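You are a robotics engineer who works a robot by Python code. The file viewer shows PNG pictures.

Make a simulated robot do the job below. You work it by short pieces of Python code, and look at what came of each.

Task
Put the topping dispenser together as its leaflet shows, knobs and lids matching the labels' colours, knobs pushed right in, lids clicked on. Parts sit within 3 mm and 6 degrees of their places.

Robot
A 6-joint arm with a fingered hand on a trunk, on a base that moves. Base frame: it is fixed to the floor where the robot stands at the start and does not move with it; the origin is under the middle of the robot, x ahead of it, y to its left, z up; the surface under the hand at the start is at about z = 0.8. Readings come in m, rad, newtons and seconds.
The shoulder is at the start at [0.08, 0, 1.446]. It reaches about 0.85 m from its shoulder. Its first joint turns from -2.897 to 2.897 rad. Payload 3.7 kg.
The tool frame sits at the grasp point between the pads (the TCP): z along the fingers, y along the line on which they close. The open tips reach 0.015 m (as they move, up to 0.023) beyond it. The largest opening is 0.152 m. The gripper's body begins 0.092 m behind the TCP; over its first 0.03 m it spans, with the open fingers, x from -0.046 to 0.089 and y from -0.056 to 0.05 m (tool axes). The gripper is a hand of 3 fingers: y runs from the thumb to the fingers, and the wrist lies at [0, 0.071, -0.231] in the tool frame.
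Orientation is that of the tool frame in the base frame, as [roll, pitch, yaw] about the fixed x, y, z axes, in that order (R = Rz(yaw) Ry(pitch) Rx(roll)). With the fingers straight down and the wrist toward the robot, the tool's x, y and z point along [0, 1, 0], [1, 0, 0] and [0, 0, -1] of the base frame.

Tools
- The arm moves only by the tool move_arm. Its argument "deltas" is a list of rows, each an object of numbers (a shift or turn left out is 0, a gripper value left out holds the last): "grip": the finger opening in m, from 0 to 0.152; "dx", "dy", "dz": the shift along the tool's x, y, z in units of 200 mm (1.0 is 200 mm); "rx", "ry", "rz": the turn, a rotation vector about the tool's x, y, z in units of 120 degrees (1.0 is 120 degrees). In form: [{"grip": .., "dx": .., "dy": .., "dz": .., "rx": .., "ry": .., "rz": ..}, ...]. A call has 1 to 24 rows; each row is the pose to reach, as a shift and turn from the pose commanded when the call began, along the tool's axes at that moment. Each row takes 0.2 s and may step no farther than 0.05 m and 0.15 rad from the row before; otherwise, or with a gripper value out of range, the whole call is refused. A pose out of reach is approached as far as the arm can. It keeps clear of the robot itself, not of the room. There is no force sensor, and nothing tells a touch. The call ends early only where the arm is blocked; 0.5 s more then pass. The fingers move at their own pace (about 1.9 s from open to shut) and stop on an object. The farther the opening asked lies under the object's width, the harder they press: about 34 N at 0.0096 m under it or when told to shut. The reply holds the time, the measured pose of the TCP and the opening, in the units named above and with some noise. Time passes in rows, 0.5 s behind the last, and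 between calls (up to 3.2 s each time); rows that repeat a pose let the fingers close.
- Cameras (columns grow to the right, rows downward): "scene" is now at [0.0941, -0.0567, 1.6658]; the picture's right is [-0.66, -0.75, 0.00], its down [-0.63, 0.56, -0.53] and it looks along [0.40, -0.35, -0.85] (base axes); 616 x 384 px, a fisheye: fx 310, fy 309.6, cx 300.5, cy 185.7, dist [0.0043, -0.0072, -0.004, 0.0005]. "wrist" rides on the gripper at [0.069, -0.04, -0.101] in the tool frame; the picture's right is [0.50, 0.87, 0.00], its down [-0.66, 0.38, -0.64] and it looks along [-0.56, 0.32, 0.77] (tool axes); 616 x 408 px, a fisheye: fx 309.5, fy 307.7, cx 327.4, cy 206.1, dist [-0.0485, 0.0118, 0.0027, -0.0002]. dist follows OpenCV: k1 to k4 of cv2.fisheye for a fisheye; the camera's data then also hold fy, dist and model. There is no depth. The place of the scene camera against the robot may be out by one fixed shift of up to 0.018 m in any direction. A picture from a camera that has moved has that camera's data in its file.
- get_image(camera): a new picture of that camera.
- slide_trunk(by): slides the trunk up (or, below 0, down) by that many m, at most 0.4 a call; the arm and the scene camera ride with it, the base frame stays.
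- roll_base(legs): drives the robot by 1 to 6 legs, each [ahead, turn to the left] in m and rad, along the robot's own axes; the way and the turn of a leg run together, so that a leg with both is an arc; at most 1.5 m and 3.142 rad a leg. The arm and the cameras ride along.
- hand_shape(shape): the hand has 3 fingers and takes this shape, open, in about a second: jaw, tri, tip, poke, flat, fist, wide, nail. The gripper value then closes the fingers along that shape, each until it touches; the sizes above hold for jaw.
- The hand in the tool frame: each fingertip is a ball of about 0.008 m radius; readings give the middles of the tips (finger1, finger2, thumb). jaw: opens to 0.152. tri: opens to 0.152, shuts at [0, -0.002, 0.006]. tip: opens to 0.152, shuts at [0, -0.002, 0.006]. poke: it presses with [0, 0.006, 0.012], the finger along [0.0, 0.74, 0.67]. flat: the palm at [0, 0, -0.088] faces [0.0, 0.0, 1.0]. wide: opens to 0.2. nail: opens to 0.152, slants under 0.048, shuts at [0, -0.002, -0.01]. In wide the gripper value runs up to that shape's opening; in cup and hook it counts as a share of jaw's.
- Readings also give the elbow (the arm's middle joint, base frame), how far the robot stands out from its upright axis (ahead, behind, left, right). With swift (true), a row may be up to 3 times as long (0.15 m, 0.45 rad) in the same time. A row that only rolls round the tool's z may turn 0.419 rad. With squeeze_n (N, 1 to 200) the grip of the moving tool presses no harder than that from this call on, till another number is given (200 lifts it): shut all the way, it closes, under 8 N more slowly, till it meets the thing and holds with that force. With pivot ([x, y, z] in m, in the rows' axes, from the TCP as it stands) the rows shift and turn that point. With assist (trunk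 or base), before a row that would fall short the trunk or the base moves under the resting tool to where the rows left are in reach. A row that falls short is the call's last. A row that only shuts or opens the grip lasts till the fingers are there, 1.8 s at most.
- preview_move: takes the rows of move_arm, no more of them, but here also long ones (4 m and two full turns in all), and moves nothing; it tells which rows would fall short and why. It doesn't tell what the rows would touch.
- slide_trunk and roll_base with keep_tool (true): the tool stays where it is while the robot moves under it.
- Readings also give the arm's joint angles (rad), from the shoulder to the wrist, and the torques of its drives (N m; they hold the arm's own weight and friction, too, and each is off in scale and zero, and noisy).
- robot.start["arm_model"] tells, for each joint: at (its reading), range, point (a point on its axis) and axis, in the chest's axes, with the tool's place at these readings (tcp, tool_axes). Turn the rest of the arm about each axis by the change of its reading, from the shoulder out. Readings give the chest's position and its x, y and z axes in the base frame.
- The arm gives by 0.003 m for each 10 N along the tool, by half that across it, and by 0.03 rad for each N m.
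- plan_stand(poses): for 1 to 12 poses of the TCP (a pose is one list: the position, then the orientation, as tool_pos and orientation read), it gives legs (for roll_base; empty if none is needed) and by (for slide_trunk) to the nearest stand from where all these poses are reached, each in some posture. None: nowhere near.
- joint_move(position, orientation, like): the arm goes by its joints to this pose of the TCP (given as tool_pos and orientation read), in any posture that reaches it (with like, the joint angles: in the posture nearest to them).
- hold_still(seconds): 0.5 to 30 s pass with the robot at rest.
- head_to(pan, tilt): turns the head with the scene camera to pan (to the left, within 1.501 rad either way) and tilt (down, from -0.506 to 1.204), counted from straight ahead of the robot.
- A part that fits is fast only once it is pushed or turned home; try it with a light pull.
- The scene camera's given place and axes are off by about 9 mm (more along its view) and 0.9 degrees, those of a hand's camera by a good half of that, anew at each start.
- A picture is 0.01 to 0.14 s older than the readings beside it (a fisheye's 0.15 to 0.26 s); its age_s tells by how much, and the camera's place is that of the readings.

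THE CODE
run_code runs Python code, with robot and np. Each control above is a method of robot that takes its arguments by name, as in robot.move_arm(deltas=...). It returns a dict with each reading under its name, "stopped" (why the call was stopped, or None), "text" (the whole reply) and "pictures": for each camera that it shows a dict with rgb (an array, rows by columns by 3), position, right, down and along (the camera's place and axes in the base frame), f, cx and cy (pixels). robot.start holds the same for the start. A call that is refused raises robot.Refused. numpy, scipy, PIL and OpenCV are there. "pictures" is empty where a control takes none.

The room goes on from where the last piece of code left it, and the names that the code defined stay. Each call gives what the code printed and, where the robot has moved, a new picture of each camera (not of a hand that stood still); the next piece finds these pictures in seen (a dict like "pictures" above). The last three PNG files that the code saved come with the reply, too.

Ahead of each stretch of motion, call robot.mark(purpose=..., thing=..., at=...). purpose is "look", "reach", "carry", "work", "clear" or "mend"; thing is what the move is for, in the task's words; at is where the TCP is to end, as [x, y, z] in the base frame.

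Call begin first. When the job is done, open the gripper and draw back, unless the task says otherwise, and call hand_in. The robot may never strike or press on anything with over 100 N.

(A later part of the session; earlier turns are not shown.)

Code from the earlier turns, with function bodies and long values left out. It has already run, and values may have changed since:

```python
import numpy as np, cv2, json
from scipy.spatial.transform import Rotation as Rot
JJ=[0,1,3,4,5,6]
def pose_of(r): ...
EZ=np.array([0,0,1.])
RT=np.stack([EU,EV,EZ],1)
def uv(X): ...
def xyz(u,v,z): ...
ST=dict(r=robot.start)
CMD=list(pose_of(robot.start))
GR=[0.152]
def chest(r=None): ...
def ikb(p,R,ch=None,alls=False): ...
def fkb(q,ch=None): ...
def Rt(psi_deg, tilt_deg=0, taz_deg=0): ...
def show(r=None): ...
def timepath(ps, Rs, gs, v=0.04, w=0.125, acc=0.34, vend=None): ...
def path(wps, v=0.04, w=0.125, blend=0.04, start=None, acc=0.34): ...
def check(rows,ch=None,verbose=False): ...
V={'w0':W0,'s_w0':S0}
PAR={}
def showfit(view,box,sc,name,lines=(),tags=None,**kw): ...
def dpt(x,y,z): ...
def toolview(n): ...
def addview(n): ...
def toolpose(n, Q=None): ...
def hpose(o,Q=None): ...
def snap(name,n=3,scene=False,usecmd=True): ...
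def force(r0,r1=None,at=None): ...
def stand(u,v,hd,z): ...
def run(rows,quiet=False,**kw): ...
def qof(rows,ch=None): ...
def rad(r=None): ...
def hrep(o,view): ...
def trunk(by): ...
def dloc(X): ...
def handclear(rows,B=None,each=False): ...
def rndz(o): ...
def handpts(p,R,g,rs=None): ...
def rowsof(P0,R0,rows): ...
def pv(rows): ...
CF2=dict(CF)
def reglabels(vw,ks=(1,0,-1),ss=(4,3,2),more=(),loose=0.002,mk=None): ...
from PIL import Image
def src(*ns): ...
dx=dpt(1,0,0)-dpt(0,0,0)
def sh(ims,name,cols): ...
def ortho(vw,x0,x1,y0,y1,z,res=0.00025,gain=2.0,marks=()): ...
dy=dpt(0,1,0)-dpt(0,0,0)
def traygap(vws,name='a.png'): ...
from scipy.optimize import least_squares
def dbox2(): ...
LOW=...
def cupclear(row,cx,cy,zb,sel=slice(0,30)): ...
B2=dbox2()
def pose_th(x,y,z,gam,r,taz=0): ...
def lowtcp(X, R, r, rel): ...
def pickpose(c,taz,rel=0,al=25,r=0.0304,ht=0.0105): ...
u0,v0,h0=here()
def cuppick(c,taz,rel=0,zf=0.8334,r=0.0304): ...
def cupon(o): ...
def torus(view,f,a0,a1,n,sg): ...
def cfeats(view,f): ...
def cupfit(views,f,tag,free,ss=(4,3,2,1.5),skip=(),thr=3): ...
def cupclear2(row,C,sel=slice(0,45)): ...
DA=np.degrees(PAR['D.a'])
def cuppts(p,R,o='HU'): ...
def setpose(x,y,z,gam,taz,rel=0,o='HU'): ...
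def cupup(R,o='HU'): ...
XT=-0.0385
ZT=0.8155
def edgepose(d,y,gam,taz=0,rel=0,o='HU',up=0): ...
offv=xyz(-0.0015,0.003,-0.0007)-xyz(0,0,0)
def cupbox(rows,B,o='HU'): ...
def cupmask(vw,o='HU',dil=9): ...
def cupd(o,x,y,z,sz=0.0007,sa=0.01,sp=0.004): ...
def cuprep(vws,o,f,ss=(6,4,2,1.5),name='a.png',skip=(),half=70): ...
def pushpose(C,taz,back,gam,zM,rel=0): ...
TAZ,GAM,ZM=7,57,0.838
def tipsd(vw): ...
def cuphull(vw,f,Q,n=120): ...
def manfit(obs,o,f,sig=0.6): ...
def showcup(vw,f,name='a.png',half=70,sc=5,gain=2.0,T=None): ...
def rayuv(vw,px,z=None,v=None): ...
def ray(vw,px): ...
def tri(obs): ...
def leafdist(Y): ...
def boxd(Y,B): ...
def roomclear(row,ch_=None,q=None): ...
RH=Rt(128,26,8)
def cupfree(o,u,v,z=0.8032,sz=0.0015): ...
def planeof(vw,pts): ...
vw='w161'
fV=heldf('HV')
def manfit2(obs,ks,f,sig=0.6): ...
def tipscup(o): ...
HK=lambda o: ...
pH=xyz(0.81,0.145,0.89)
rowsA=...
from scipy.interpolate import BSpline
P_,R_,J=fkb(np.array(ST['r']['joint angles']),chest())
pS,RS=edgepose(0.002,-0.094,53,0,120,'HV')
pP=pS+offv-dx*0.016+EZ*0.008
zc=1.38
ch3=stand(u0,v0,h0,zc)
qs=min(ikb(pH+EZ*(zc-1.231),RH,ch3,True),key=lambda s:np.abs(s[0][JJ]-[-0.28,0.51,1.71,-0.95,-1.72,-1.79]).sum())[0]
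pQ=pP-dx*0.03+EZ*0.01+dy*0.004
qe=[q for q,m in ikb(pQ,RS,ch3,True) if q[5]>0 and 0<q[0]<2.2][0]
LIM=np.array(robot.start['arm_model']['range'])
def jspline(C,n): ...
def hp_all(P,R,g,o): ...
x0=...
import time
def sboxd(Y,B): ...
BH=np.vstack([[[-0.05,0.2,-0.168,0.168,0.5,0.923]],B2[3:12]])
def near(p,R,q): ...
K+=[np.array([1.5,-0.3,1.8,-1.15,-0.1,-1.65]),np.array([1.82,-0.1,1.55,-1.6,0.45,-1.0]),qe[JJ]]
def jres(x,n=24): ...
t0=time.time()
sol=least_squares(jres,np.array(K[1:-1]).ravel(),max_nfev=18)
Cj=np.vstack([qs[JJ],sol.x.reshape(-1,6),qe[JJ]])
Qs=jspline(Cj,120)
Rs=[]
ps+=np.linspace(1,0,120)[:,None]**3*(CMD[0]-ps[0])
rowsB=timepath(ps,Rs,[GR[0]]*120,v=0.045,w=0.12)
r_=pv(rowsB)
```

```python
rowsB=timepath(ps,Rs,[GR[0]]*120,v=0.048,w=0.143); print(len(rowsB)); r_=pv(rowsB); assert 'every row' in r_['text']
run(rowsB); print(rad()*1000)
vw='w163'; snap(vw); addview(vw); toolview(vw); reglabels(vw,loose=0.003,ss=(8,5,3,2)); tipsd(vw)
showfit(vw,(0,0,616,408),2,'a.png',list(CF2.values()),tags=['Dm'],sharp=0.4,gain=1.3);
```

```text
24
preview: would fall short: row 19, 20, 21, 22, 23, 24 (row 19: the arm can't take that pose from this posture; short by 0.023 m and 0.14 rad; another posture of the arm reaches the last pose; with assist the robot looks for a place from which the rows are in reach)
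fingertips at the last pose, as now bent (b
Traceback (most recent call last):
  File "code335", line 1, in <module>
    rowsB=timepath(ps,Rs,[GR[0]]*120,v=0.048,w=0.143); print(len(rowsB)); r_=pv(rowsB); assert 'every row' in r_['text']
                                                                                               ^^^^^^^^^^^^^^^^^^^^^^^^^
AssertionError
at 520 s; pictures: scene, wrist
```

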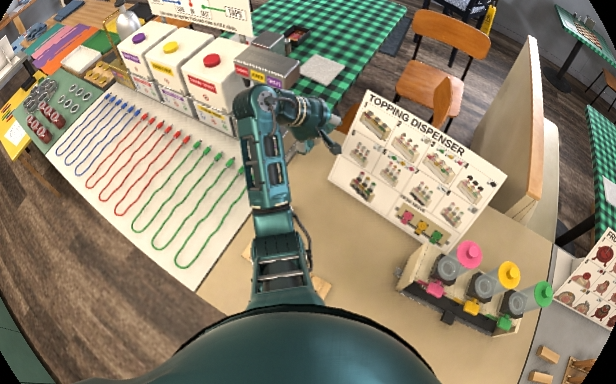

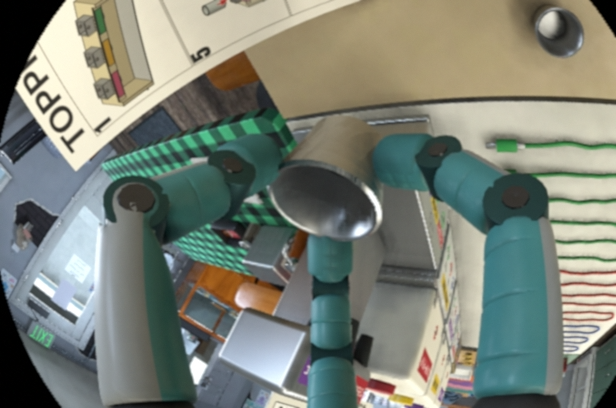

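```python
i1=int(np.argmax(Qs[:,4]>-0.62)); qa=Qs[i1]; print(qa.round(2),uv(ps[i1]))
for t in np.linspace(0,1,9):
    q=np.zeros(7); q[JJ]=qa*(1-t)+qe[JJ]*t; P,R,J=fkb(q,chest()); X,r=hp_all(P,R,0.043,'HV'); print(uv(P).round(3),handclear([(P,R,0.043)],B2)[0][0],round((X[:,2]-r).min(),3))
rowsB=timepath(ps[:i1+1],Rs[:i1+1],[GR[0]]*(i1+1),v=0.045,w=0.13); print(len(rowsB)); r_=pv(rowsB)
```

```text
[ 1.27 -0.31  1.91 -1.03 -0.61 -1.73] [ 0.5407 -0.415   0.8729]
[ 0.541 -0.415  0.872] 40.0 0.829
[ 0.561 -0.444  0.886] 22.0 0.845
[ 0.579 -0.466  0.897] 9.4 0.857
[ 0.594 -0.481  0.904] 5.1 0.864
[ 0.605 -0.489  0.905] 8.8 0.865
[ 0.612 -0.492  0.9  ] 6.8 0.86
[ 0.612 -0.49   0.891] 8.7 0.851
[ 0.606 -0.482  0.879] 19.4 0.839
[ 0.593 -0.47   0.867] 37.5 0.826
19
preview: every row is in reach
fingertips at the last pose, as now bent (base frame): [[0.38, -0.545, 0.854], [0.426, -0.553, 0.869], [0.388, -0.583, 0.885]]
at 520 s; pictures: scene, wrist
```

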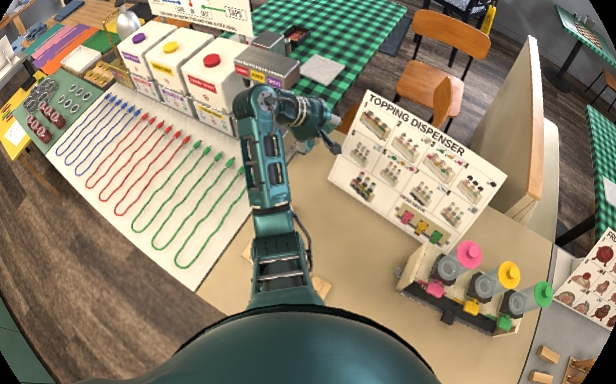

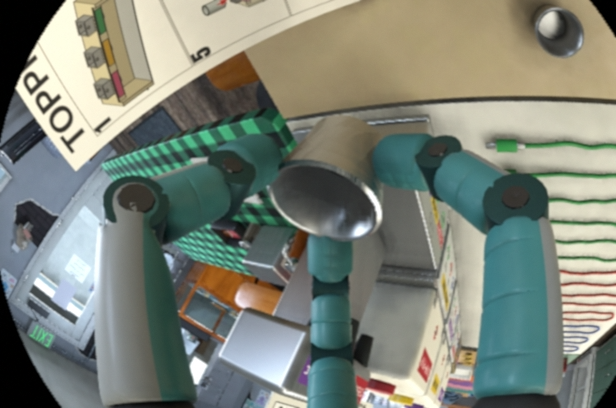

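```python
i1=int(np.argmax(Qs[:,4]>-0.27)); i2=int(np.argmax(Qs[:,4]>0.30)); qa,qb=Qs[i1],Qs[i2]; cl=[]
for t in np.linspace(0,1,9):
    q=np.zeros(7); q[JJ]=qa*(1-t)+qb*t; P,R,J=fkb(q,chest()); X,r=hp_all(P,R,0.043,'HV'); cl.append((handclear([(P,R,0.043)],B2)[0][0],round((X[:,2]-r).min(),3)))
print(cl); assert min(c[0] for c in cl)>30
rowsB=timepath(ps[:i1+1],Rs[:i1+1],[GR[0]]*(i1+1),v=0.045,w=0.13); print(len(rowsB)); r_=pv(rowsB); assert 'every row' in r_['text']
run(rowsB); qn=np.array(ST['r']['joint angles'])[JJ]; print(qn.round(2),qa.round(2))
assert np.abs(qn-qa).max()<0.15
like=np.zeros(7); like[JJ]=qb
r=robot.joint_move(position=ps[i2].tolist(),orientation=Rot.from_matrix(Rs[i2]).as_euler('xyz').tolist(),like=like.tolist()); ST['r']=r; CMD[0],CMD[1]=ps[i2].copy(),Rs[i2]; show(); print(r['text'][:200])
```

```text
[(42.5, np.float64(0.825)), (39.0, np.float64(0.83)), (36.7, np.float64(0.833)), (35.5, np.float64(0.836)), (36.0, np.float64(0.836)), (38.2, np.float64(0.836)), (41.6, np.float64(0.835)), (46.1, np.float64(0.832)), (51.5, np.float64(0.828))]
20
preview: every row is in reach
fingertips at the last pose, as now bent (base frame): [[0.381, -0.581, 0.847], [0.427, -0.582, 0.864], [0.393, -0.615, 0.882]]
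t 524.3 uvz [ 0.5546 -0.4459  0.8688] psi 89.2 zdir [ 0.424 -0.55  -0.719] w 0.0462 stopped None
   meas-cmd mm [ 2.4 -0.9  1.2] deg [0.05 0.24 0.1 ] q [1.421, -0.262, 0.0, 1.78, -1.143, -0.269, -1.614] tq [0.1, 2.78, -0.71, 5.64, -0.31, 0.39, 0.04] chest z 1.3791
   tips [[0.0237, 0.0141, 0.0044], [-0.025, 0.0144, 0.0048], [0.0002, -0.0297, 0.0038]]
[ 1.42 -0.26  1.78 -1.14 -0.27 -1.61] [ 1.43 -0.27  1.77 -1.18 -0.27 -1.57]
Traceback (most recent call last):
  File "code337", line 9, in <module>
    r=robot.joint_move(position=ps[i2].tolist(),orientation=Rot.from_matrix(Rs[i2]).as_euler('xyz').tolist(),like=like.tolist()); ST['r']=r; CMD[0],CMD[1]=ps[i2].copy(),Rs[i2]; show(); print(r['text'][:200])
Refused: it found no way there; nothing moved
at 524 s; pictures: scene, wrist
```

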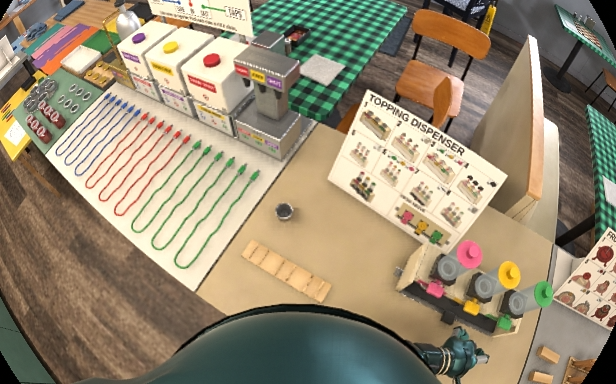

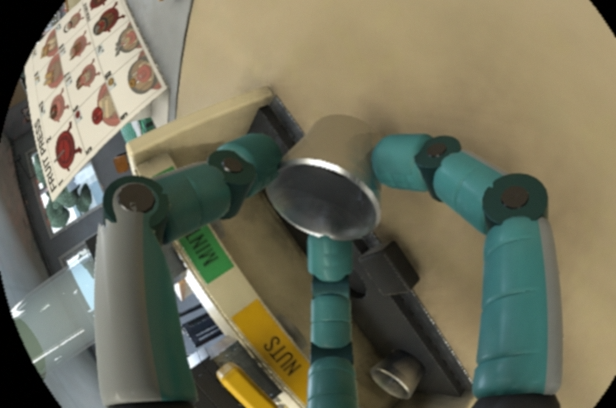

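```python
qn=np.array(ST['r']['joint angles'])[JJ]
def jrows(Ck,v=0.03,w=0.11,n=60):
    Qk=jspline(np.array(Ck),n); ps_=[];Rs_=[]
    for qq in Qk:
        q=np.zeros(7); q[JJ]=qq; P,R,J=fkb(q,chest()); ps_.append(P); Rs_.append(R)
    return timepath(ps_,Rs_,[GR[0]]*n,v=v,w=w)
qe_=[q for q,m in ikb(pQ,RS,None,True) if q[5]>0 and 0<q[0]<2.2][0][JJ]
res_=[]
for w_ in(0.08,0.095,0.11,0.125):
  for q4m in(0.0,-0.1):
    Ck=[qn,qn+[0.15,0.03,-0.06,q4m*0.5,0.2,-q4m*0.5],np.r_[1.72,-0.16,1.63,qn[3]+q4m-0.03,0.2,qn[5]-q4m+0.03],[1.86,-0.04,1.5,-1.62,0.55,-0.98],qe_]
    rr=jrows(Ck,w=w_); rs=rowsof(CMD[0],CMD[1],[(p,R_) for p,R_,g in rr]); t=robot.preview_move(deltas=rs)['text'][:110].replace('\n',' ')
    print(w_,q4m,len(rr),handclear(rr,B2)[0][0],round(min((hp_all(*x,'HV')[0][:,2]-hp_all(*x,'HV')[1]).min() for x in rr),3),t); res_.append(rr)
print(np.round(qof(res_[0])[:,JJ],2))
```

```text
0.08 0.0 13 37.6 0.827 every row is in reach fingertips at the last pose, as now bent (base frame): [[0.419, -0.62, 0.843], [0.45, -0
0.08 -0.1 13 37.6 0.827 every row is in reach fingertips at the last pose, as now bent (base frame): [[0.419, -0.62, 0.843], [0.45, -0
0.095 0.0 12 37.6 0.827 every row is in reach fingertips at the last pose, as now bent (base frame): [[0.419, -0.62, 0.843], [0.45, -0
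0.095 -0.1 12 37.6 0.827 every row is in reach fingertips at the last pose, as now bent (base frame): [[0.419, -0.62, 0.843], [0.45, -0
0.11 0.0 11 37.6 0.827 every row is in reach fingertips at the last pose, as now bent (base frame): [[0.419, -0.62, 0.843], [0.45, -0
0.11 -0.1 11 37.6 0.827 every row is in reach fingertips at the last pose, as now bent (base frame): [[0.419, -0.62, 0.843], [0.45, -0
0.125 0.0 10 37.6 0.827 every row is in reach fingertips at the last pose, as now bent (base frame): [[0.419, -0.62, 0.843], [0.45, -0
0.125 -0.1 10 37.6 0.827 every row is in reach fingertips at the last pose, as now bent (base frame): [[0.419, -0.62, 0.843], [0.45, -0
[[ 1.45 -0.26  1.77 -1.14 -0.23 -1.61]
 [ 1.53 -0.24  1.73 -1.15 -0.12 -1.61]
 [ 1.62 -0.2   1.68 -1.18  0.04 -1.56]
 [ 1.7  -0.16  1.63 -1.25  0.19 -1.47]
 [ 1.76 -0.12  1.59 -1.35  0.31 -1.34]
 [ 1.8  -0.09  1.55 -1.45  0.41 -1.21]
 [ 1.82 -0.05  1.52 -1.52  0.49 -1.1 ]
 [ 1.84 -0.02  1.49 -1.59  0.57 -1.  ]
 [ 1.85  0.01  1.46 -1.65  0.64 -0.92]
 [ 1.86  0.04  1.43 -1.69  0.71 -0.84]
 [ 1.86  0.06  1.4  -1.73  0.77 -0.79]
 [ 1.87  0.08  1.38 -1.74  0.81 -0.75]
 [ 1.87  0.08  1.38 -1.75  0.82 -0.74]]
at 524 s; pictures: scene, wrist
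```

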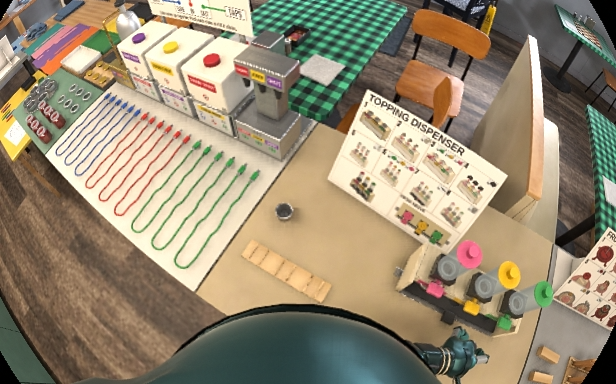

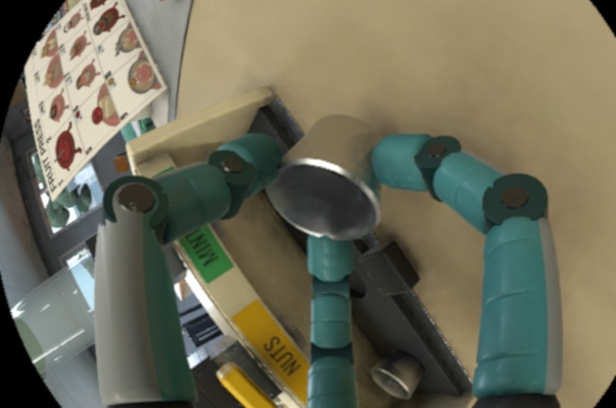

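```python
run(res_[4]); print(rad()*1000)
vw='w163'; snap(vw); addview(vw); toolview(vw); reglabels(vw,loose=0.003,ss=(8,5,3,2)); tipsd(vw)
showfit(vw,(0,0,616,408),2,'a.png',list(CF2.values()),tags=['Dm'],sharp=0.4,gain=1.3);
```

```text
t 527.0 uvz [ 0.5956 -0.473   0.8696] psi 109.0 zdir [ 0.796 -0.005 -0.605] w 0.0453 stopped None
   meas-cmd mm [ 2.8 -3.3  1.7] deg [-0.05  0.25  0.13] q [1.861, 0.089, 0.0, 1.377, -1.759, 0.819, -0.733] tq [0.3, 7.65, -0.29, 4.67, 0.88, -0.02, 0.06] chest z 1.3791
   tips [[0.0237, 0.0141, 0.0044], [-0.025, 0.0144, 0.0048], [0.0002, -0.0297, 0.0038]]
[27.57716447 28.85064991 29.70067339]
rms 0.77 n 70
w163.t0=1.5(0.2)  w163.t1=-1.3(0.1)  w163.t2=-0.7(0.1)
tips [[-97.4, -88.3, 844.6], [-71.6, -63.8, 877.9], [-72.3, -114.6, 878.5]] cmd-reg [-4.4  2.7 -1.3]
at 527 s; pictures: scene, wrist, a.png
```

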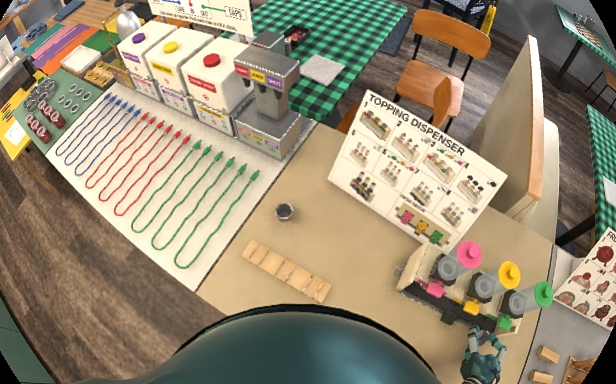

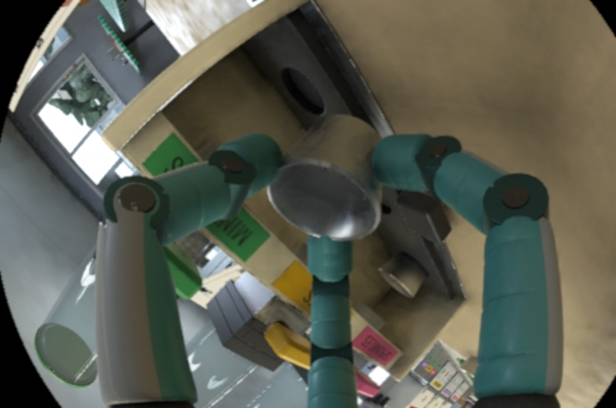

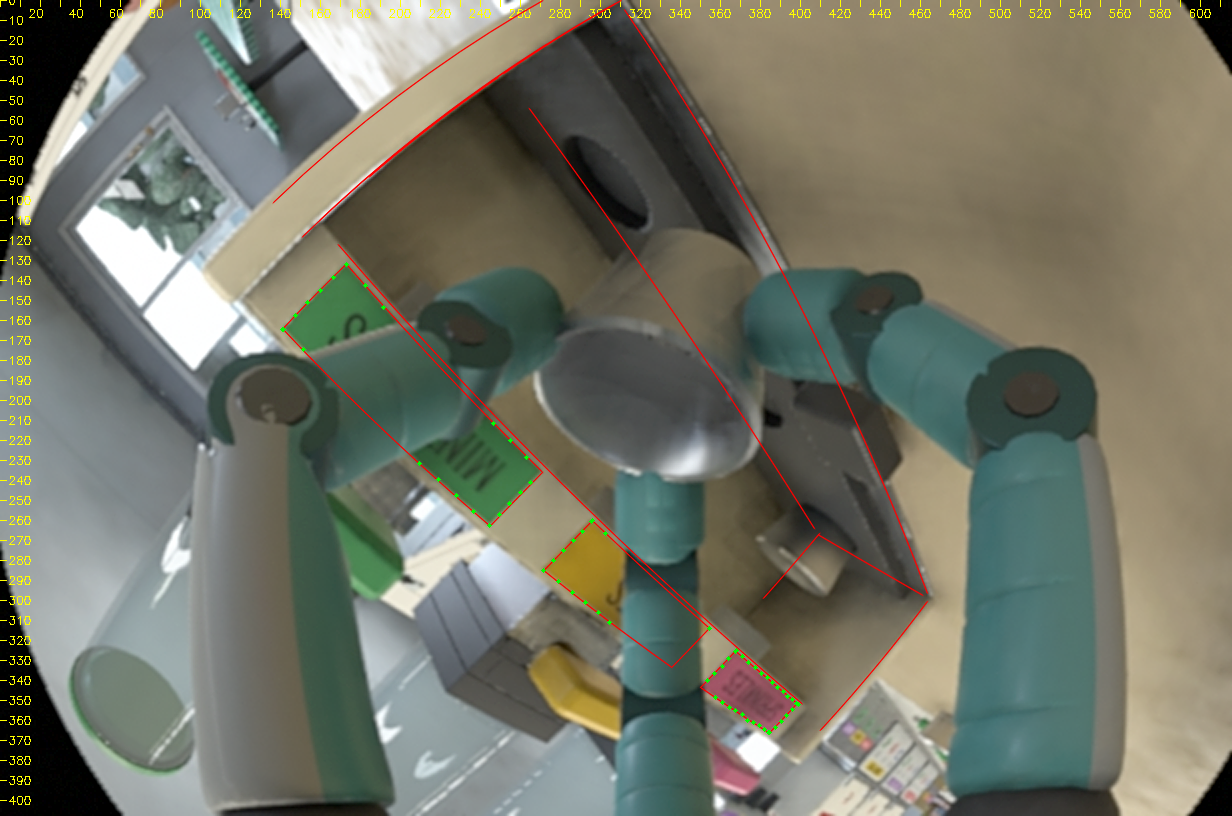

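```python
vw='w163'
Image.fromarray(ortho(vw,-0.07,0.05,-0.18,-0.06,0.8155,res=0.000125,gain=2.5,marks=[(0,-0.105,0.020)])).save('b.png')
sh([showfit('t_w163',(255,100,400,250),6,None,[],tags=[],sharp=0.4,gain=1.3),showcup('t_w163',fV,None,half=75,sc=6,gain=1.3)[0]],'a.png',2)
```

```text
at 527 s; pictures: b.png, a.png
```

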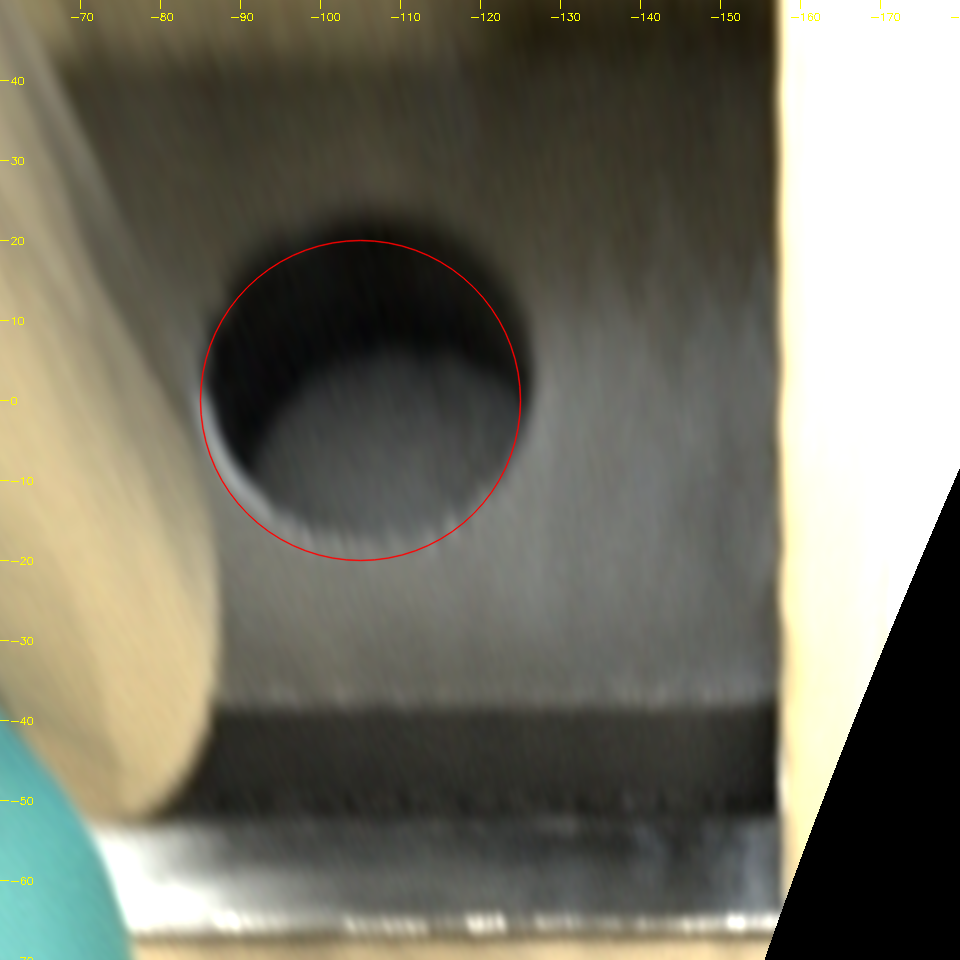

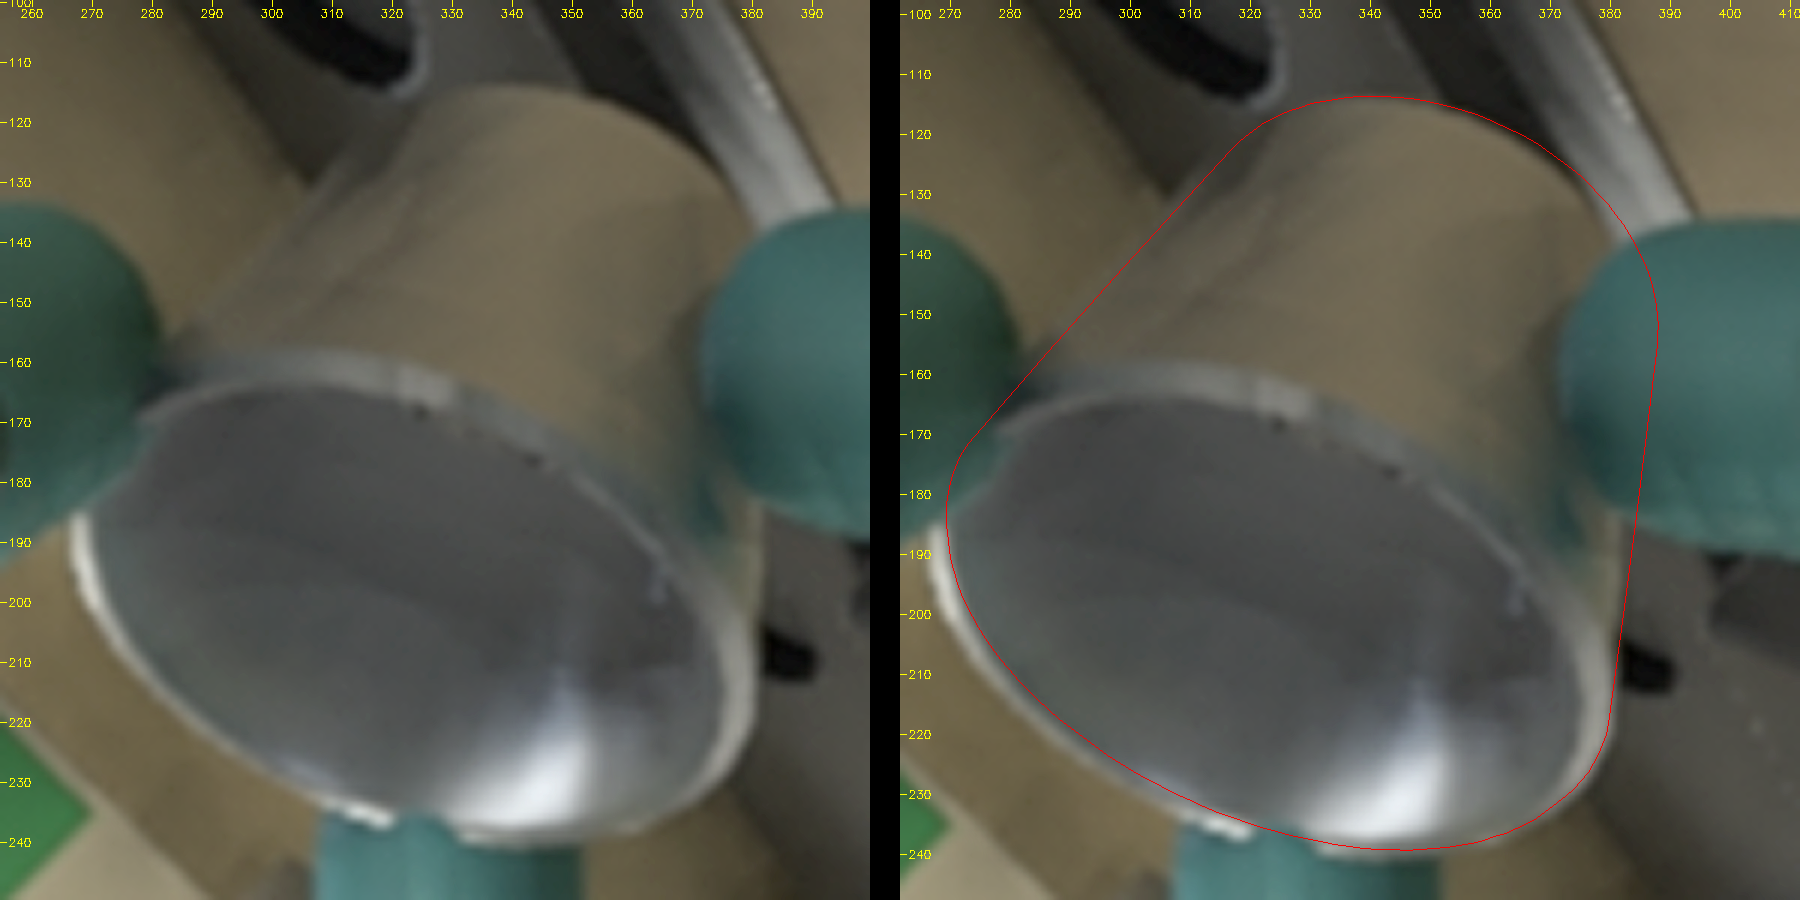

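```python
P_,R_=toolpose('w163'); off=CMD[0]-P_; off=off*0.75+ (dx*-0.002+dy*0.0025-EZ*0.001)*0.25
pS,RS=edgepose(0.0015,-0.095,54,0,120,'HV'); print(dloc(pS)*1000,handclear([(pS,RS,0.043)],B2),handclear([(pS,RS,0.056)],B2),handclear([(pS,RS,0.056)],LOW),cupup(RS,'HV'))
rowsR=path([(pS+EZ*0.007-dx*0.006,RS,GR[0],0.014),(pS+EZ*0.001-dx*0.0015,RS,GR[0],0.004)],blend=0.004,start=(P_,CMD[1],GR[0]))
print(handclear(rowsR,B2,each=True),cupbox(rowsR,LOW,'HV'))
rows=[(p+off,R,g) for p,R,g in rowsR]; assert check(rows)
r0=ST['r']; run(rows); force(r0); print(rad()*1000)
vw='w164'; snap(vw); addview(vw); toolview(vw); reglabels(vw,loose=0.002); tipsd(vw)
P_,R_=toolpose(vw); Bc,_=cuppts(P_,R_,'HV'); Y=dloc(Bc); print('E',Y[Y[:,2].argmin()]*1000,'hand',handclear([(P_,R_,0.043)],B2),(dloc(pS)-dloc(P_))*1000)
showfit(vw,(0,0,616,408),2,'a.png',[Bc,np.linspace(dpt(XT,-0.157,ZT),dpt(XT,0,ZT),40)],tags=['Dm'],sharp=0.4,gain=1.3);
```

```text
[-41.18420081 -94.07169166 850.74699504] ((7.5, 39, 1), 0) ((4.6, 38, 1), 0) ((5.7, 0, 3), 0) 30.51598145475765
[(32.1, 30, 2), (28.0, 30, 2), (21.8, 31, 2), (14.1, 33, 2), (9.5, 34, 2), (9.5, 34, 2), (9.6, 21, 2), (9.3, 39, 1)] [28.6, 26.8, 23.8, 14.6, 6.9, 3.9, 2.1, 1.6]
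rows 8 min margin 0.15 max joint step 0.04 lowest elbow 1.04 end q [ 1.75  0.14  1.22 -1.62  0.7  -0.88]
t 529.1 uvz [ 0.6366 -0.4764  0.8518] psi 108.1 zdir [ 0.808 -0.007 -0.589] w 0.0453 stopped None
   meas-cmd mm [ 1.7 -1.   1.3] deg [ 0.22  0.07 -0.23] q [1.744, 0.148, 0.0, 1.215, -1.627, 0.689, -0.864] tq [0.22, 8.45, 0.04, 5.08, 0.67, 0.13, 0.01] chest z 1.3791
   tips [[0.0237, 0.0141, 0.0044], [-0.0243, 0.0134, 0.0052], [0.0002, -0.0297, 0.0038]]
force by the hand (u,v,z) N [-0.1  0.1 -0.1]
[27.57716447 27.74977477 29.70067339]
rms 0.75 n 72
w164.t0=2.0(0.4)  w164.t1=-2.1(0.2)  w164.t2=0.9(0.1)
tips [[-55.2, -93.2, 827.6], [-29.9, -70.0, 861.1], [-31.0, -119.6, 862.0]] cmd-reg [-3.9  2.2 -2. ]
E [-41.19921945 -94.45373804 816.47946281] hand ((8.1, 19, 2), 0) [ 1.40959915 -0.4142999  -1.74418987]
at 529 s; pictures: scene, wrist, a.png
```

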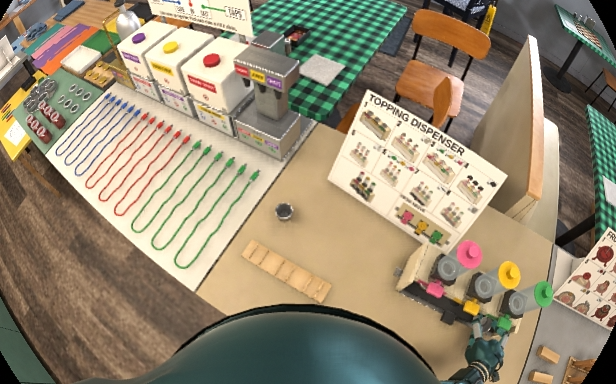

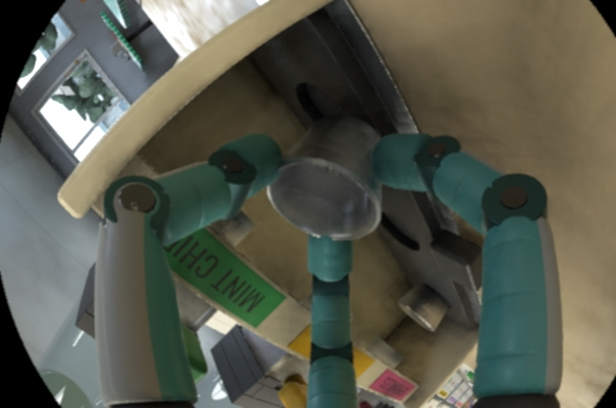

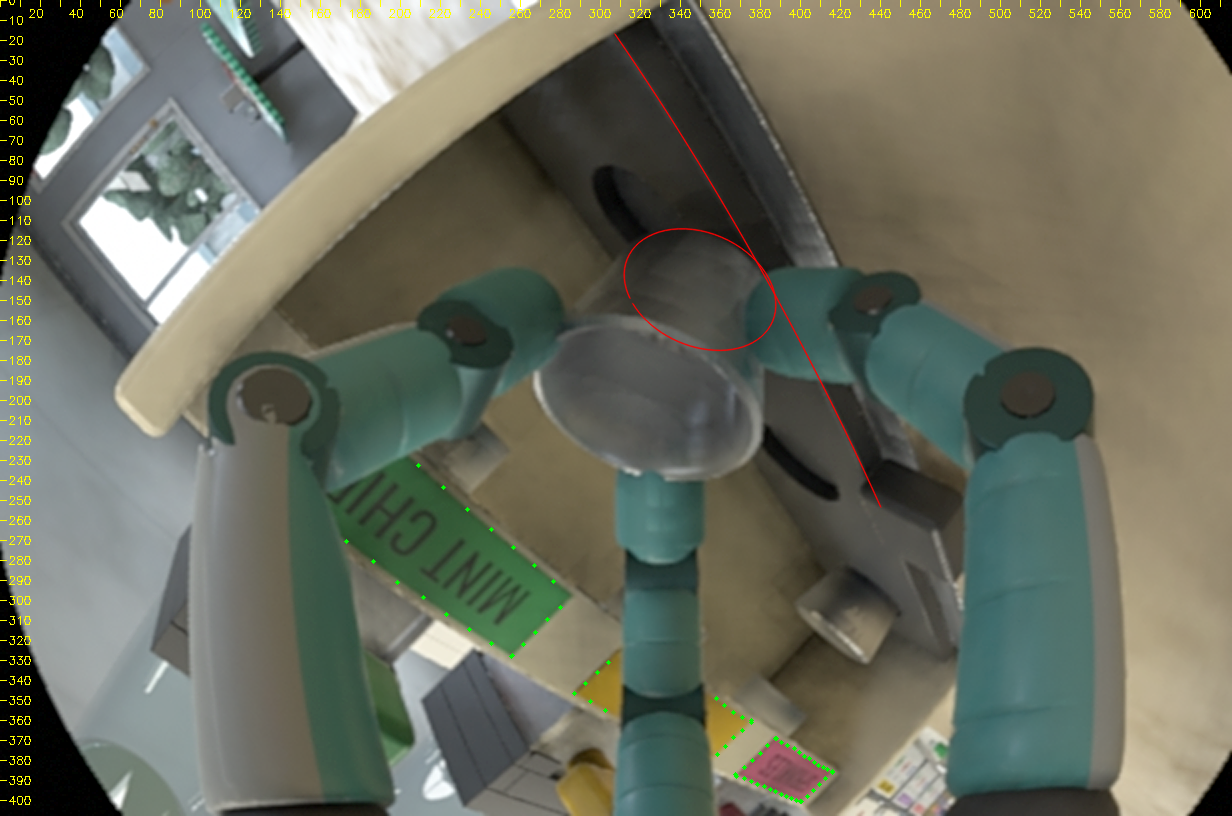

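```python
p1=CMD[0]+dx*0.0018-EZ*0.0019
rows=[((p1+CMD[0])/2,CMD[1],GR[0]),(p1,CMD[1],GR[0]),(p1,CMD[1],0.044),(p1,CMD[1],0.048),(p1,CMD[1],0.052),(p1,CMD[1],0.056)]
run(rows); print(rad()*1000)
vw='w165'; snap(vw); addview(vw); reglabels(vw,loose=0.002); tipsd(vw)
f2=cupd('U2',-0.027,-0.094,0.8155,sz=0.0004); cuprep([vw],'U2',f2,name='b.png')
Image.fromarray(V[vw]['rgb']).resize((1232,816),Image.LANCZOS).save('a.png')
```

```text
t 531.2 uvz [ 0.6372 -0.477   0.8501] psi 108.1 zdir [ 0.808 -0.007 -0.589] w 0.0557 stopped None
   meas-cmd mm [ 0.5 -1.6  1.5] deg [ 0.22  0.07 -0.23] q [1.742, 0.152, 0.0, 1.203, -1.613, 0.686, -0.88] tq [0.41, 9.0, -0.34, 4.69, 0.64, 0.13, 0.1] chest z 1.3791
   tips [[0.0307, 0.0176, 0.0065], [-0.031, 0.0182, 0.0062], [0.0002, -0.0361, 0.0064]]
[35.38714456 35.94773985 36.10055401]
rms 0.65 n 72
w165.t0=1.9(0.4)  w165.t1=-1.8(0.2)  w165.t2=0.5(0.1)
tips [[-57.6, -93.0, 817.5], [-26.5, -61.9, 860.7], [-26.4, -124.5, 860.5]] cmd-reg [-2.7  1.7 -1.3]
rms 1.25 n 43
  off w165 U2 [-1.2 -1.  -0.1  0.4  1.3]
  off w165 U2 [1.5 0.9]
U2 xyz [-29.2 -94.6 815.7] lean toward +x 0.2, +y 0.3 sd [0.2 0.2 0.1 3.2 3.2]
at 531 s; pictures: scene, wrist, b.png, a.png
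```

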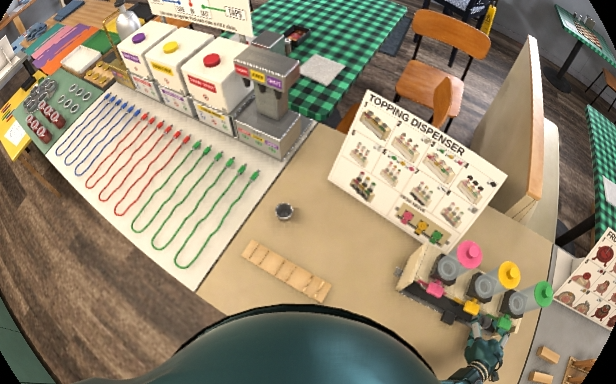

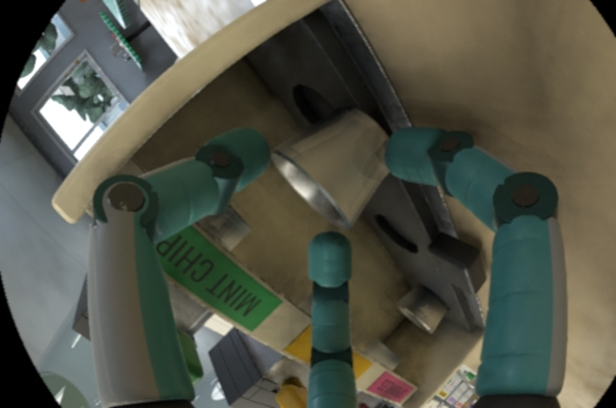

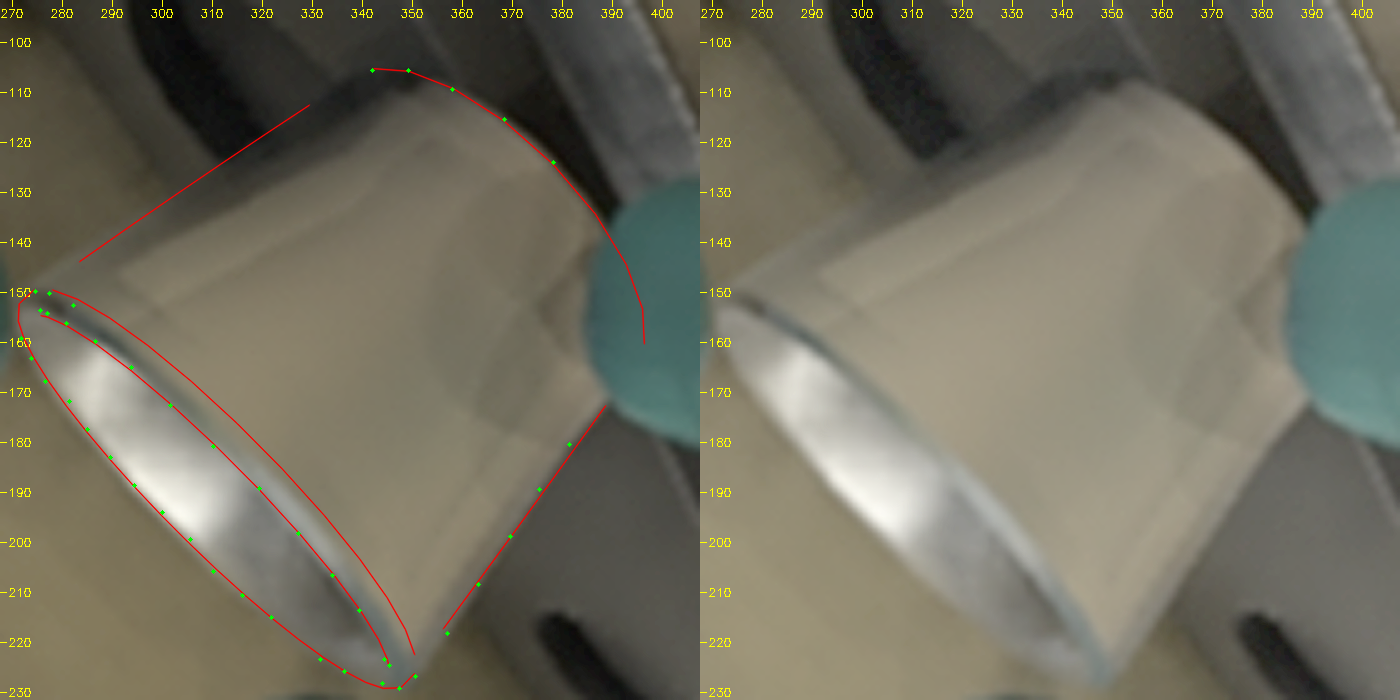

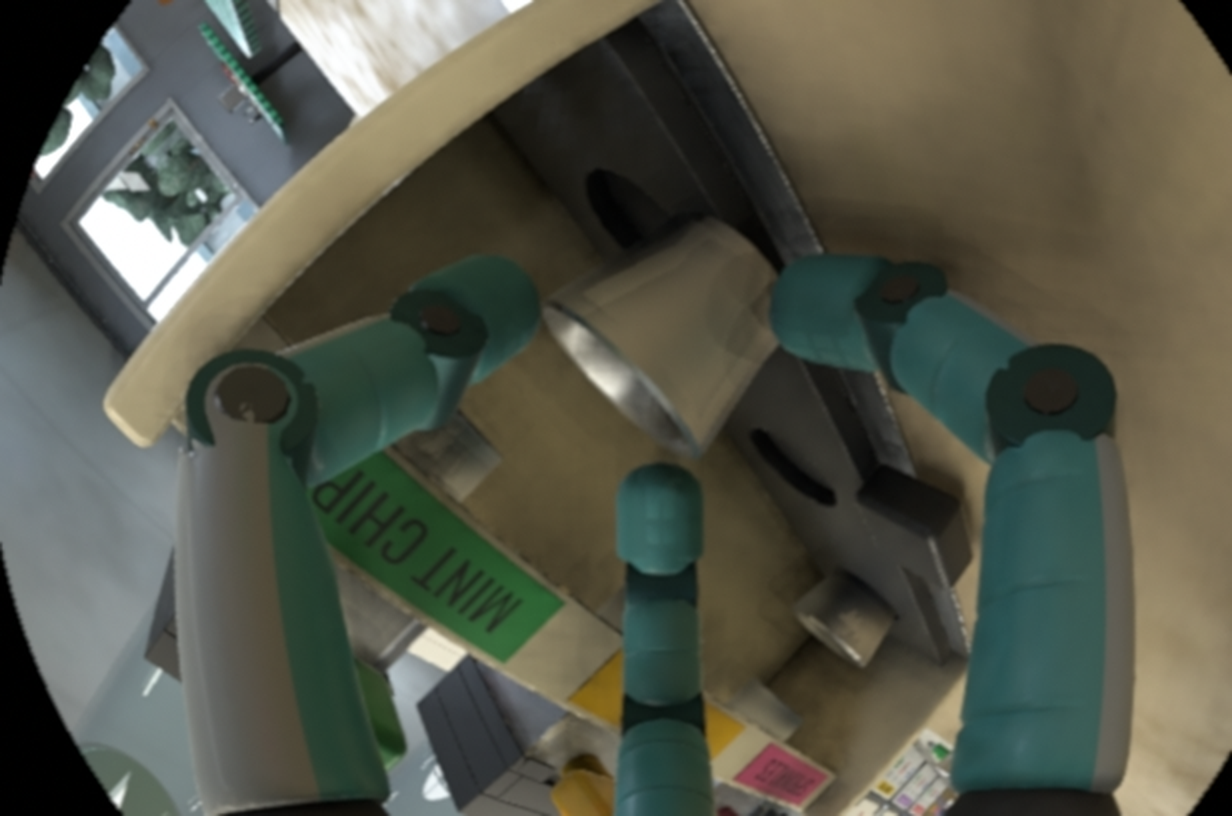

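```python
P_,R_=toolpose('w165'); off=dx*-0.0028+dy*0.0020-EZ*0.0013
C0=np.array([PAR['U2.x'],PAR['U2.y']]); T2=np.array([0.0018,-0.1055]); TAZ=-6
e=(T2-C0)/np.linalg.norm(T2-C0)
pA,RA=pushpose(C0-e*0.006,TAZ,0.0285,GAM,ZM,120); pB,_=pushpose(T2-np.array([0.008,-0.0015]),TAZ,0.0285,GAM,ZM,120); pC,_=pushpose(T2,TAZ,0.0285,GAM,ZM-0.0005,120)
st=(P_,CMD[1],GR[0])
r1_=path([(P_-dx*0.020+EZ*0.001,Rt(120+DA-2,55,DA-2),0.054,0.010),(pA-dx*0.004+EZ*0.006,RA,0.028,0.008),(pA-dx*0.002,RA,0.002,0.004)],blend=0.004,start=st)
r2_=path([(pA,RA,0.002,0.005),(pB,RA,0.002,0.005),(pC,RA,0.002,0.003)],blend=0.002,start=r1_[-1])
print([round(cupclear(x,*C0,0.8155,slice(0,45)),1) for x in r1_],[round(x[2],3) for x in r1_]); print(handclear(r1_+r2_,B2),handclear(r2_,B2),handclear(r1_+r2_,LOW),len(r2_))
rows=[(p+off,R,g) for p,R,g in r1_+r2_]; ok=check(rows); r_=pv(rows)
assert ok and 'every row' in r_['text'] and min(cupclear(x,*C0,0.8155,slice(0,45)) for x in r1_[1:])>0.5 and handclear(r2_,B2)[0][0]>6
robot.mark(purpose='work',thing='steel cup',at=rows[-1][0].tolist())
r0=ST['r']; run(rows); force(r0)
vw='w166'; snap(vw); addview(vw); reglabels(vw,loose=0.002); tipsd(vw)
f2=cupd('U2',*T2,0.8085,sz=0.003,sa=0.1); showcup(vw,f2,T=(0.0018,-0.1063));
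```

```text
[3.8, 4.8, 5.9, 7.0, 5.3, 6.9, 6.8, 6.8, 6.9] [0.056, 0.055, 0.055, 0.051, 0.039, 0.024, 0.011, 0.004, 0.002]
((6.9, 38, 1), 0) ((10.6, 39, 1), 12) ((2.5, 0, 0), 20) 13
rows 22 min margin 0.25 max joint step 0.05 lowest elbow 1.04 end q [ 1.7   0.15  1.11 -1.35  0.57 -1.1 ]
preview: every row is in reach
fingertips at the last pose, as now bent (base frame): [[0.463, -0.647, 0.802], [0.502, -0.63, 0.847], [0.477, -0.687, 0.847]]
t 536.4 uvz [ 0.6458 -0.4852  0.8371] psi 101.0 zdir [ 0.834 -0.093 -0.544] w 0.0 stopped None
   meas-cmd mm [ 1.1 -1.4  1.2] deg [ 0.03 -0.06  0.03] q [1.7, 0.155, 0.0, 1.094, -1.34, 0.572, -1.108] tq [0.53, 8.81, -0.32, 4.53, 0.68, 0.53, 0.01] chest z 1.3791
   tips [[0.0057, 0.0042, 0.0076], [-0.006, 0.0033, 0.006], [0.0001, -0.0054, 0.007]]
force by the hand (u,v,z) N [-1.1  1.5  0.6]
rms 0.71 n 35
w166.t0=2.1(0.2)  w166.t1=-1.8(0.1)  w166.t2=0.2(0.1)
tips [[-30.7, -101.2, 827.0], [-25.7, -96.6, 836.8], [-26.5, -107.2, 835.5]] cmd-reg [-3.4  2.  -1.2]
at 536 s; pictures: scene, wrist, a.png
```

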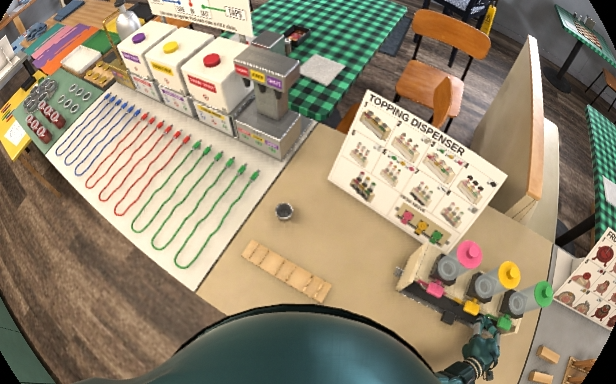

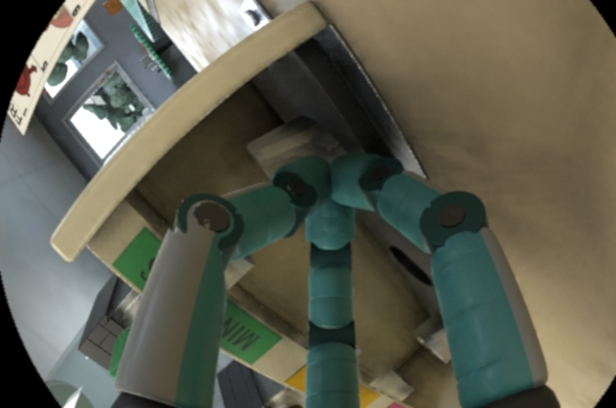

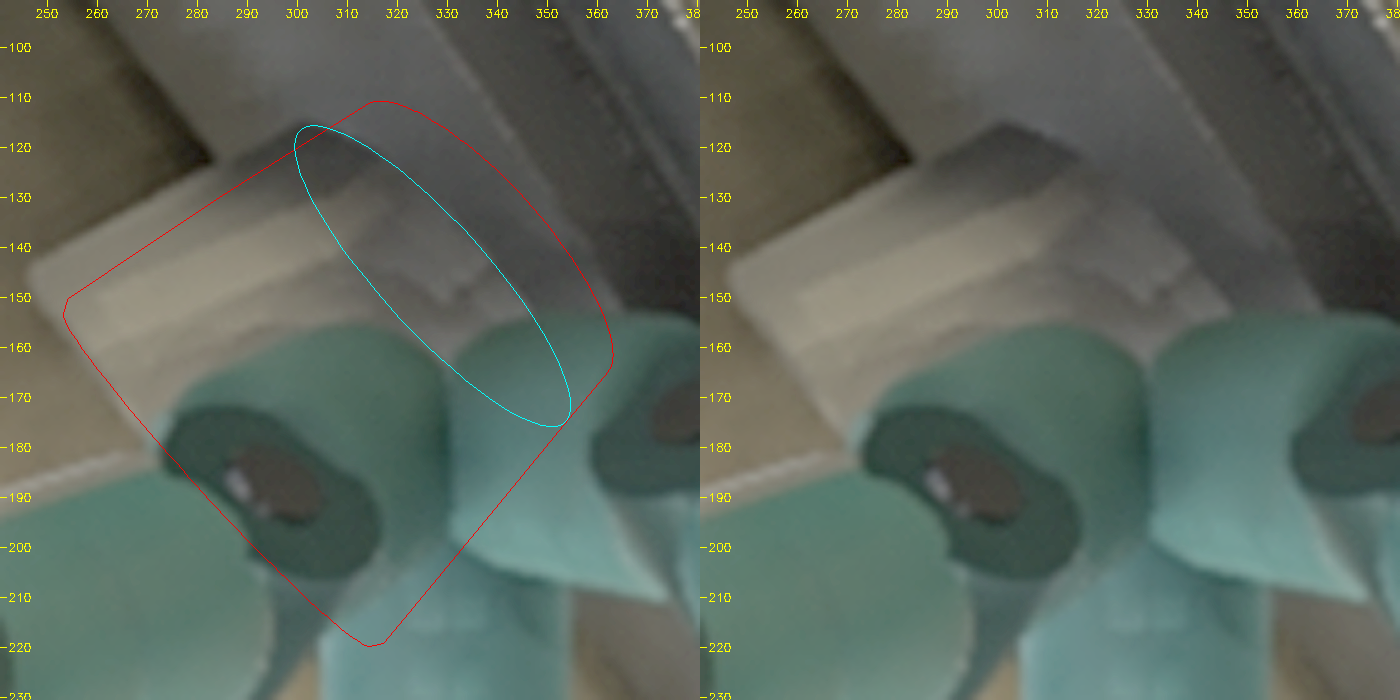

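```python
f2=cupd('U2',0.0018,-0.1063,0.8100,sz=0.002,sa=0.12,sp=0.001)
manfit([('w166',[(300,115),(283,123),(265,133),(249,141.5),(246,146),(252,156),(262,170),(270,180)])],'U2',f2); showcup('w166',f2,T=(0.0018,-0.1063));
```

```text
U2 xyz [2.0, -107.4, 811.0] lean toward +x 3.7, +y -4.8 sd [1.  0.3 0.5] [0.6 1.4] res [-0.2  0.4 -0.1  0.1  0.   0.3  0.2 -0.4]
   base edge highest [ -9.2 -92.5 813. ] lowest [  13.3 -122.4  809.1]
at 536 s; pictures: a.png
```

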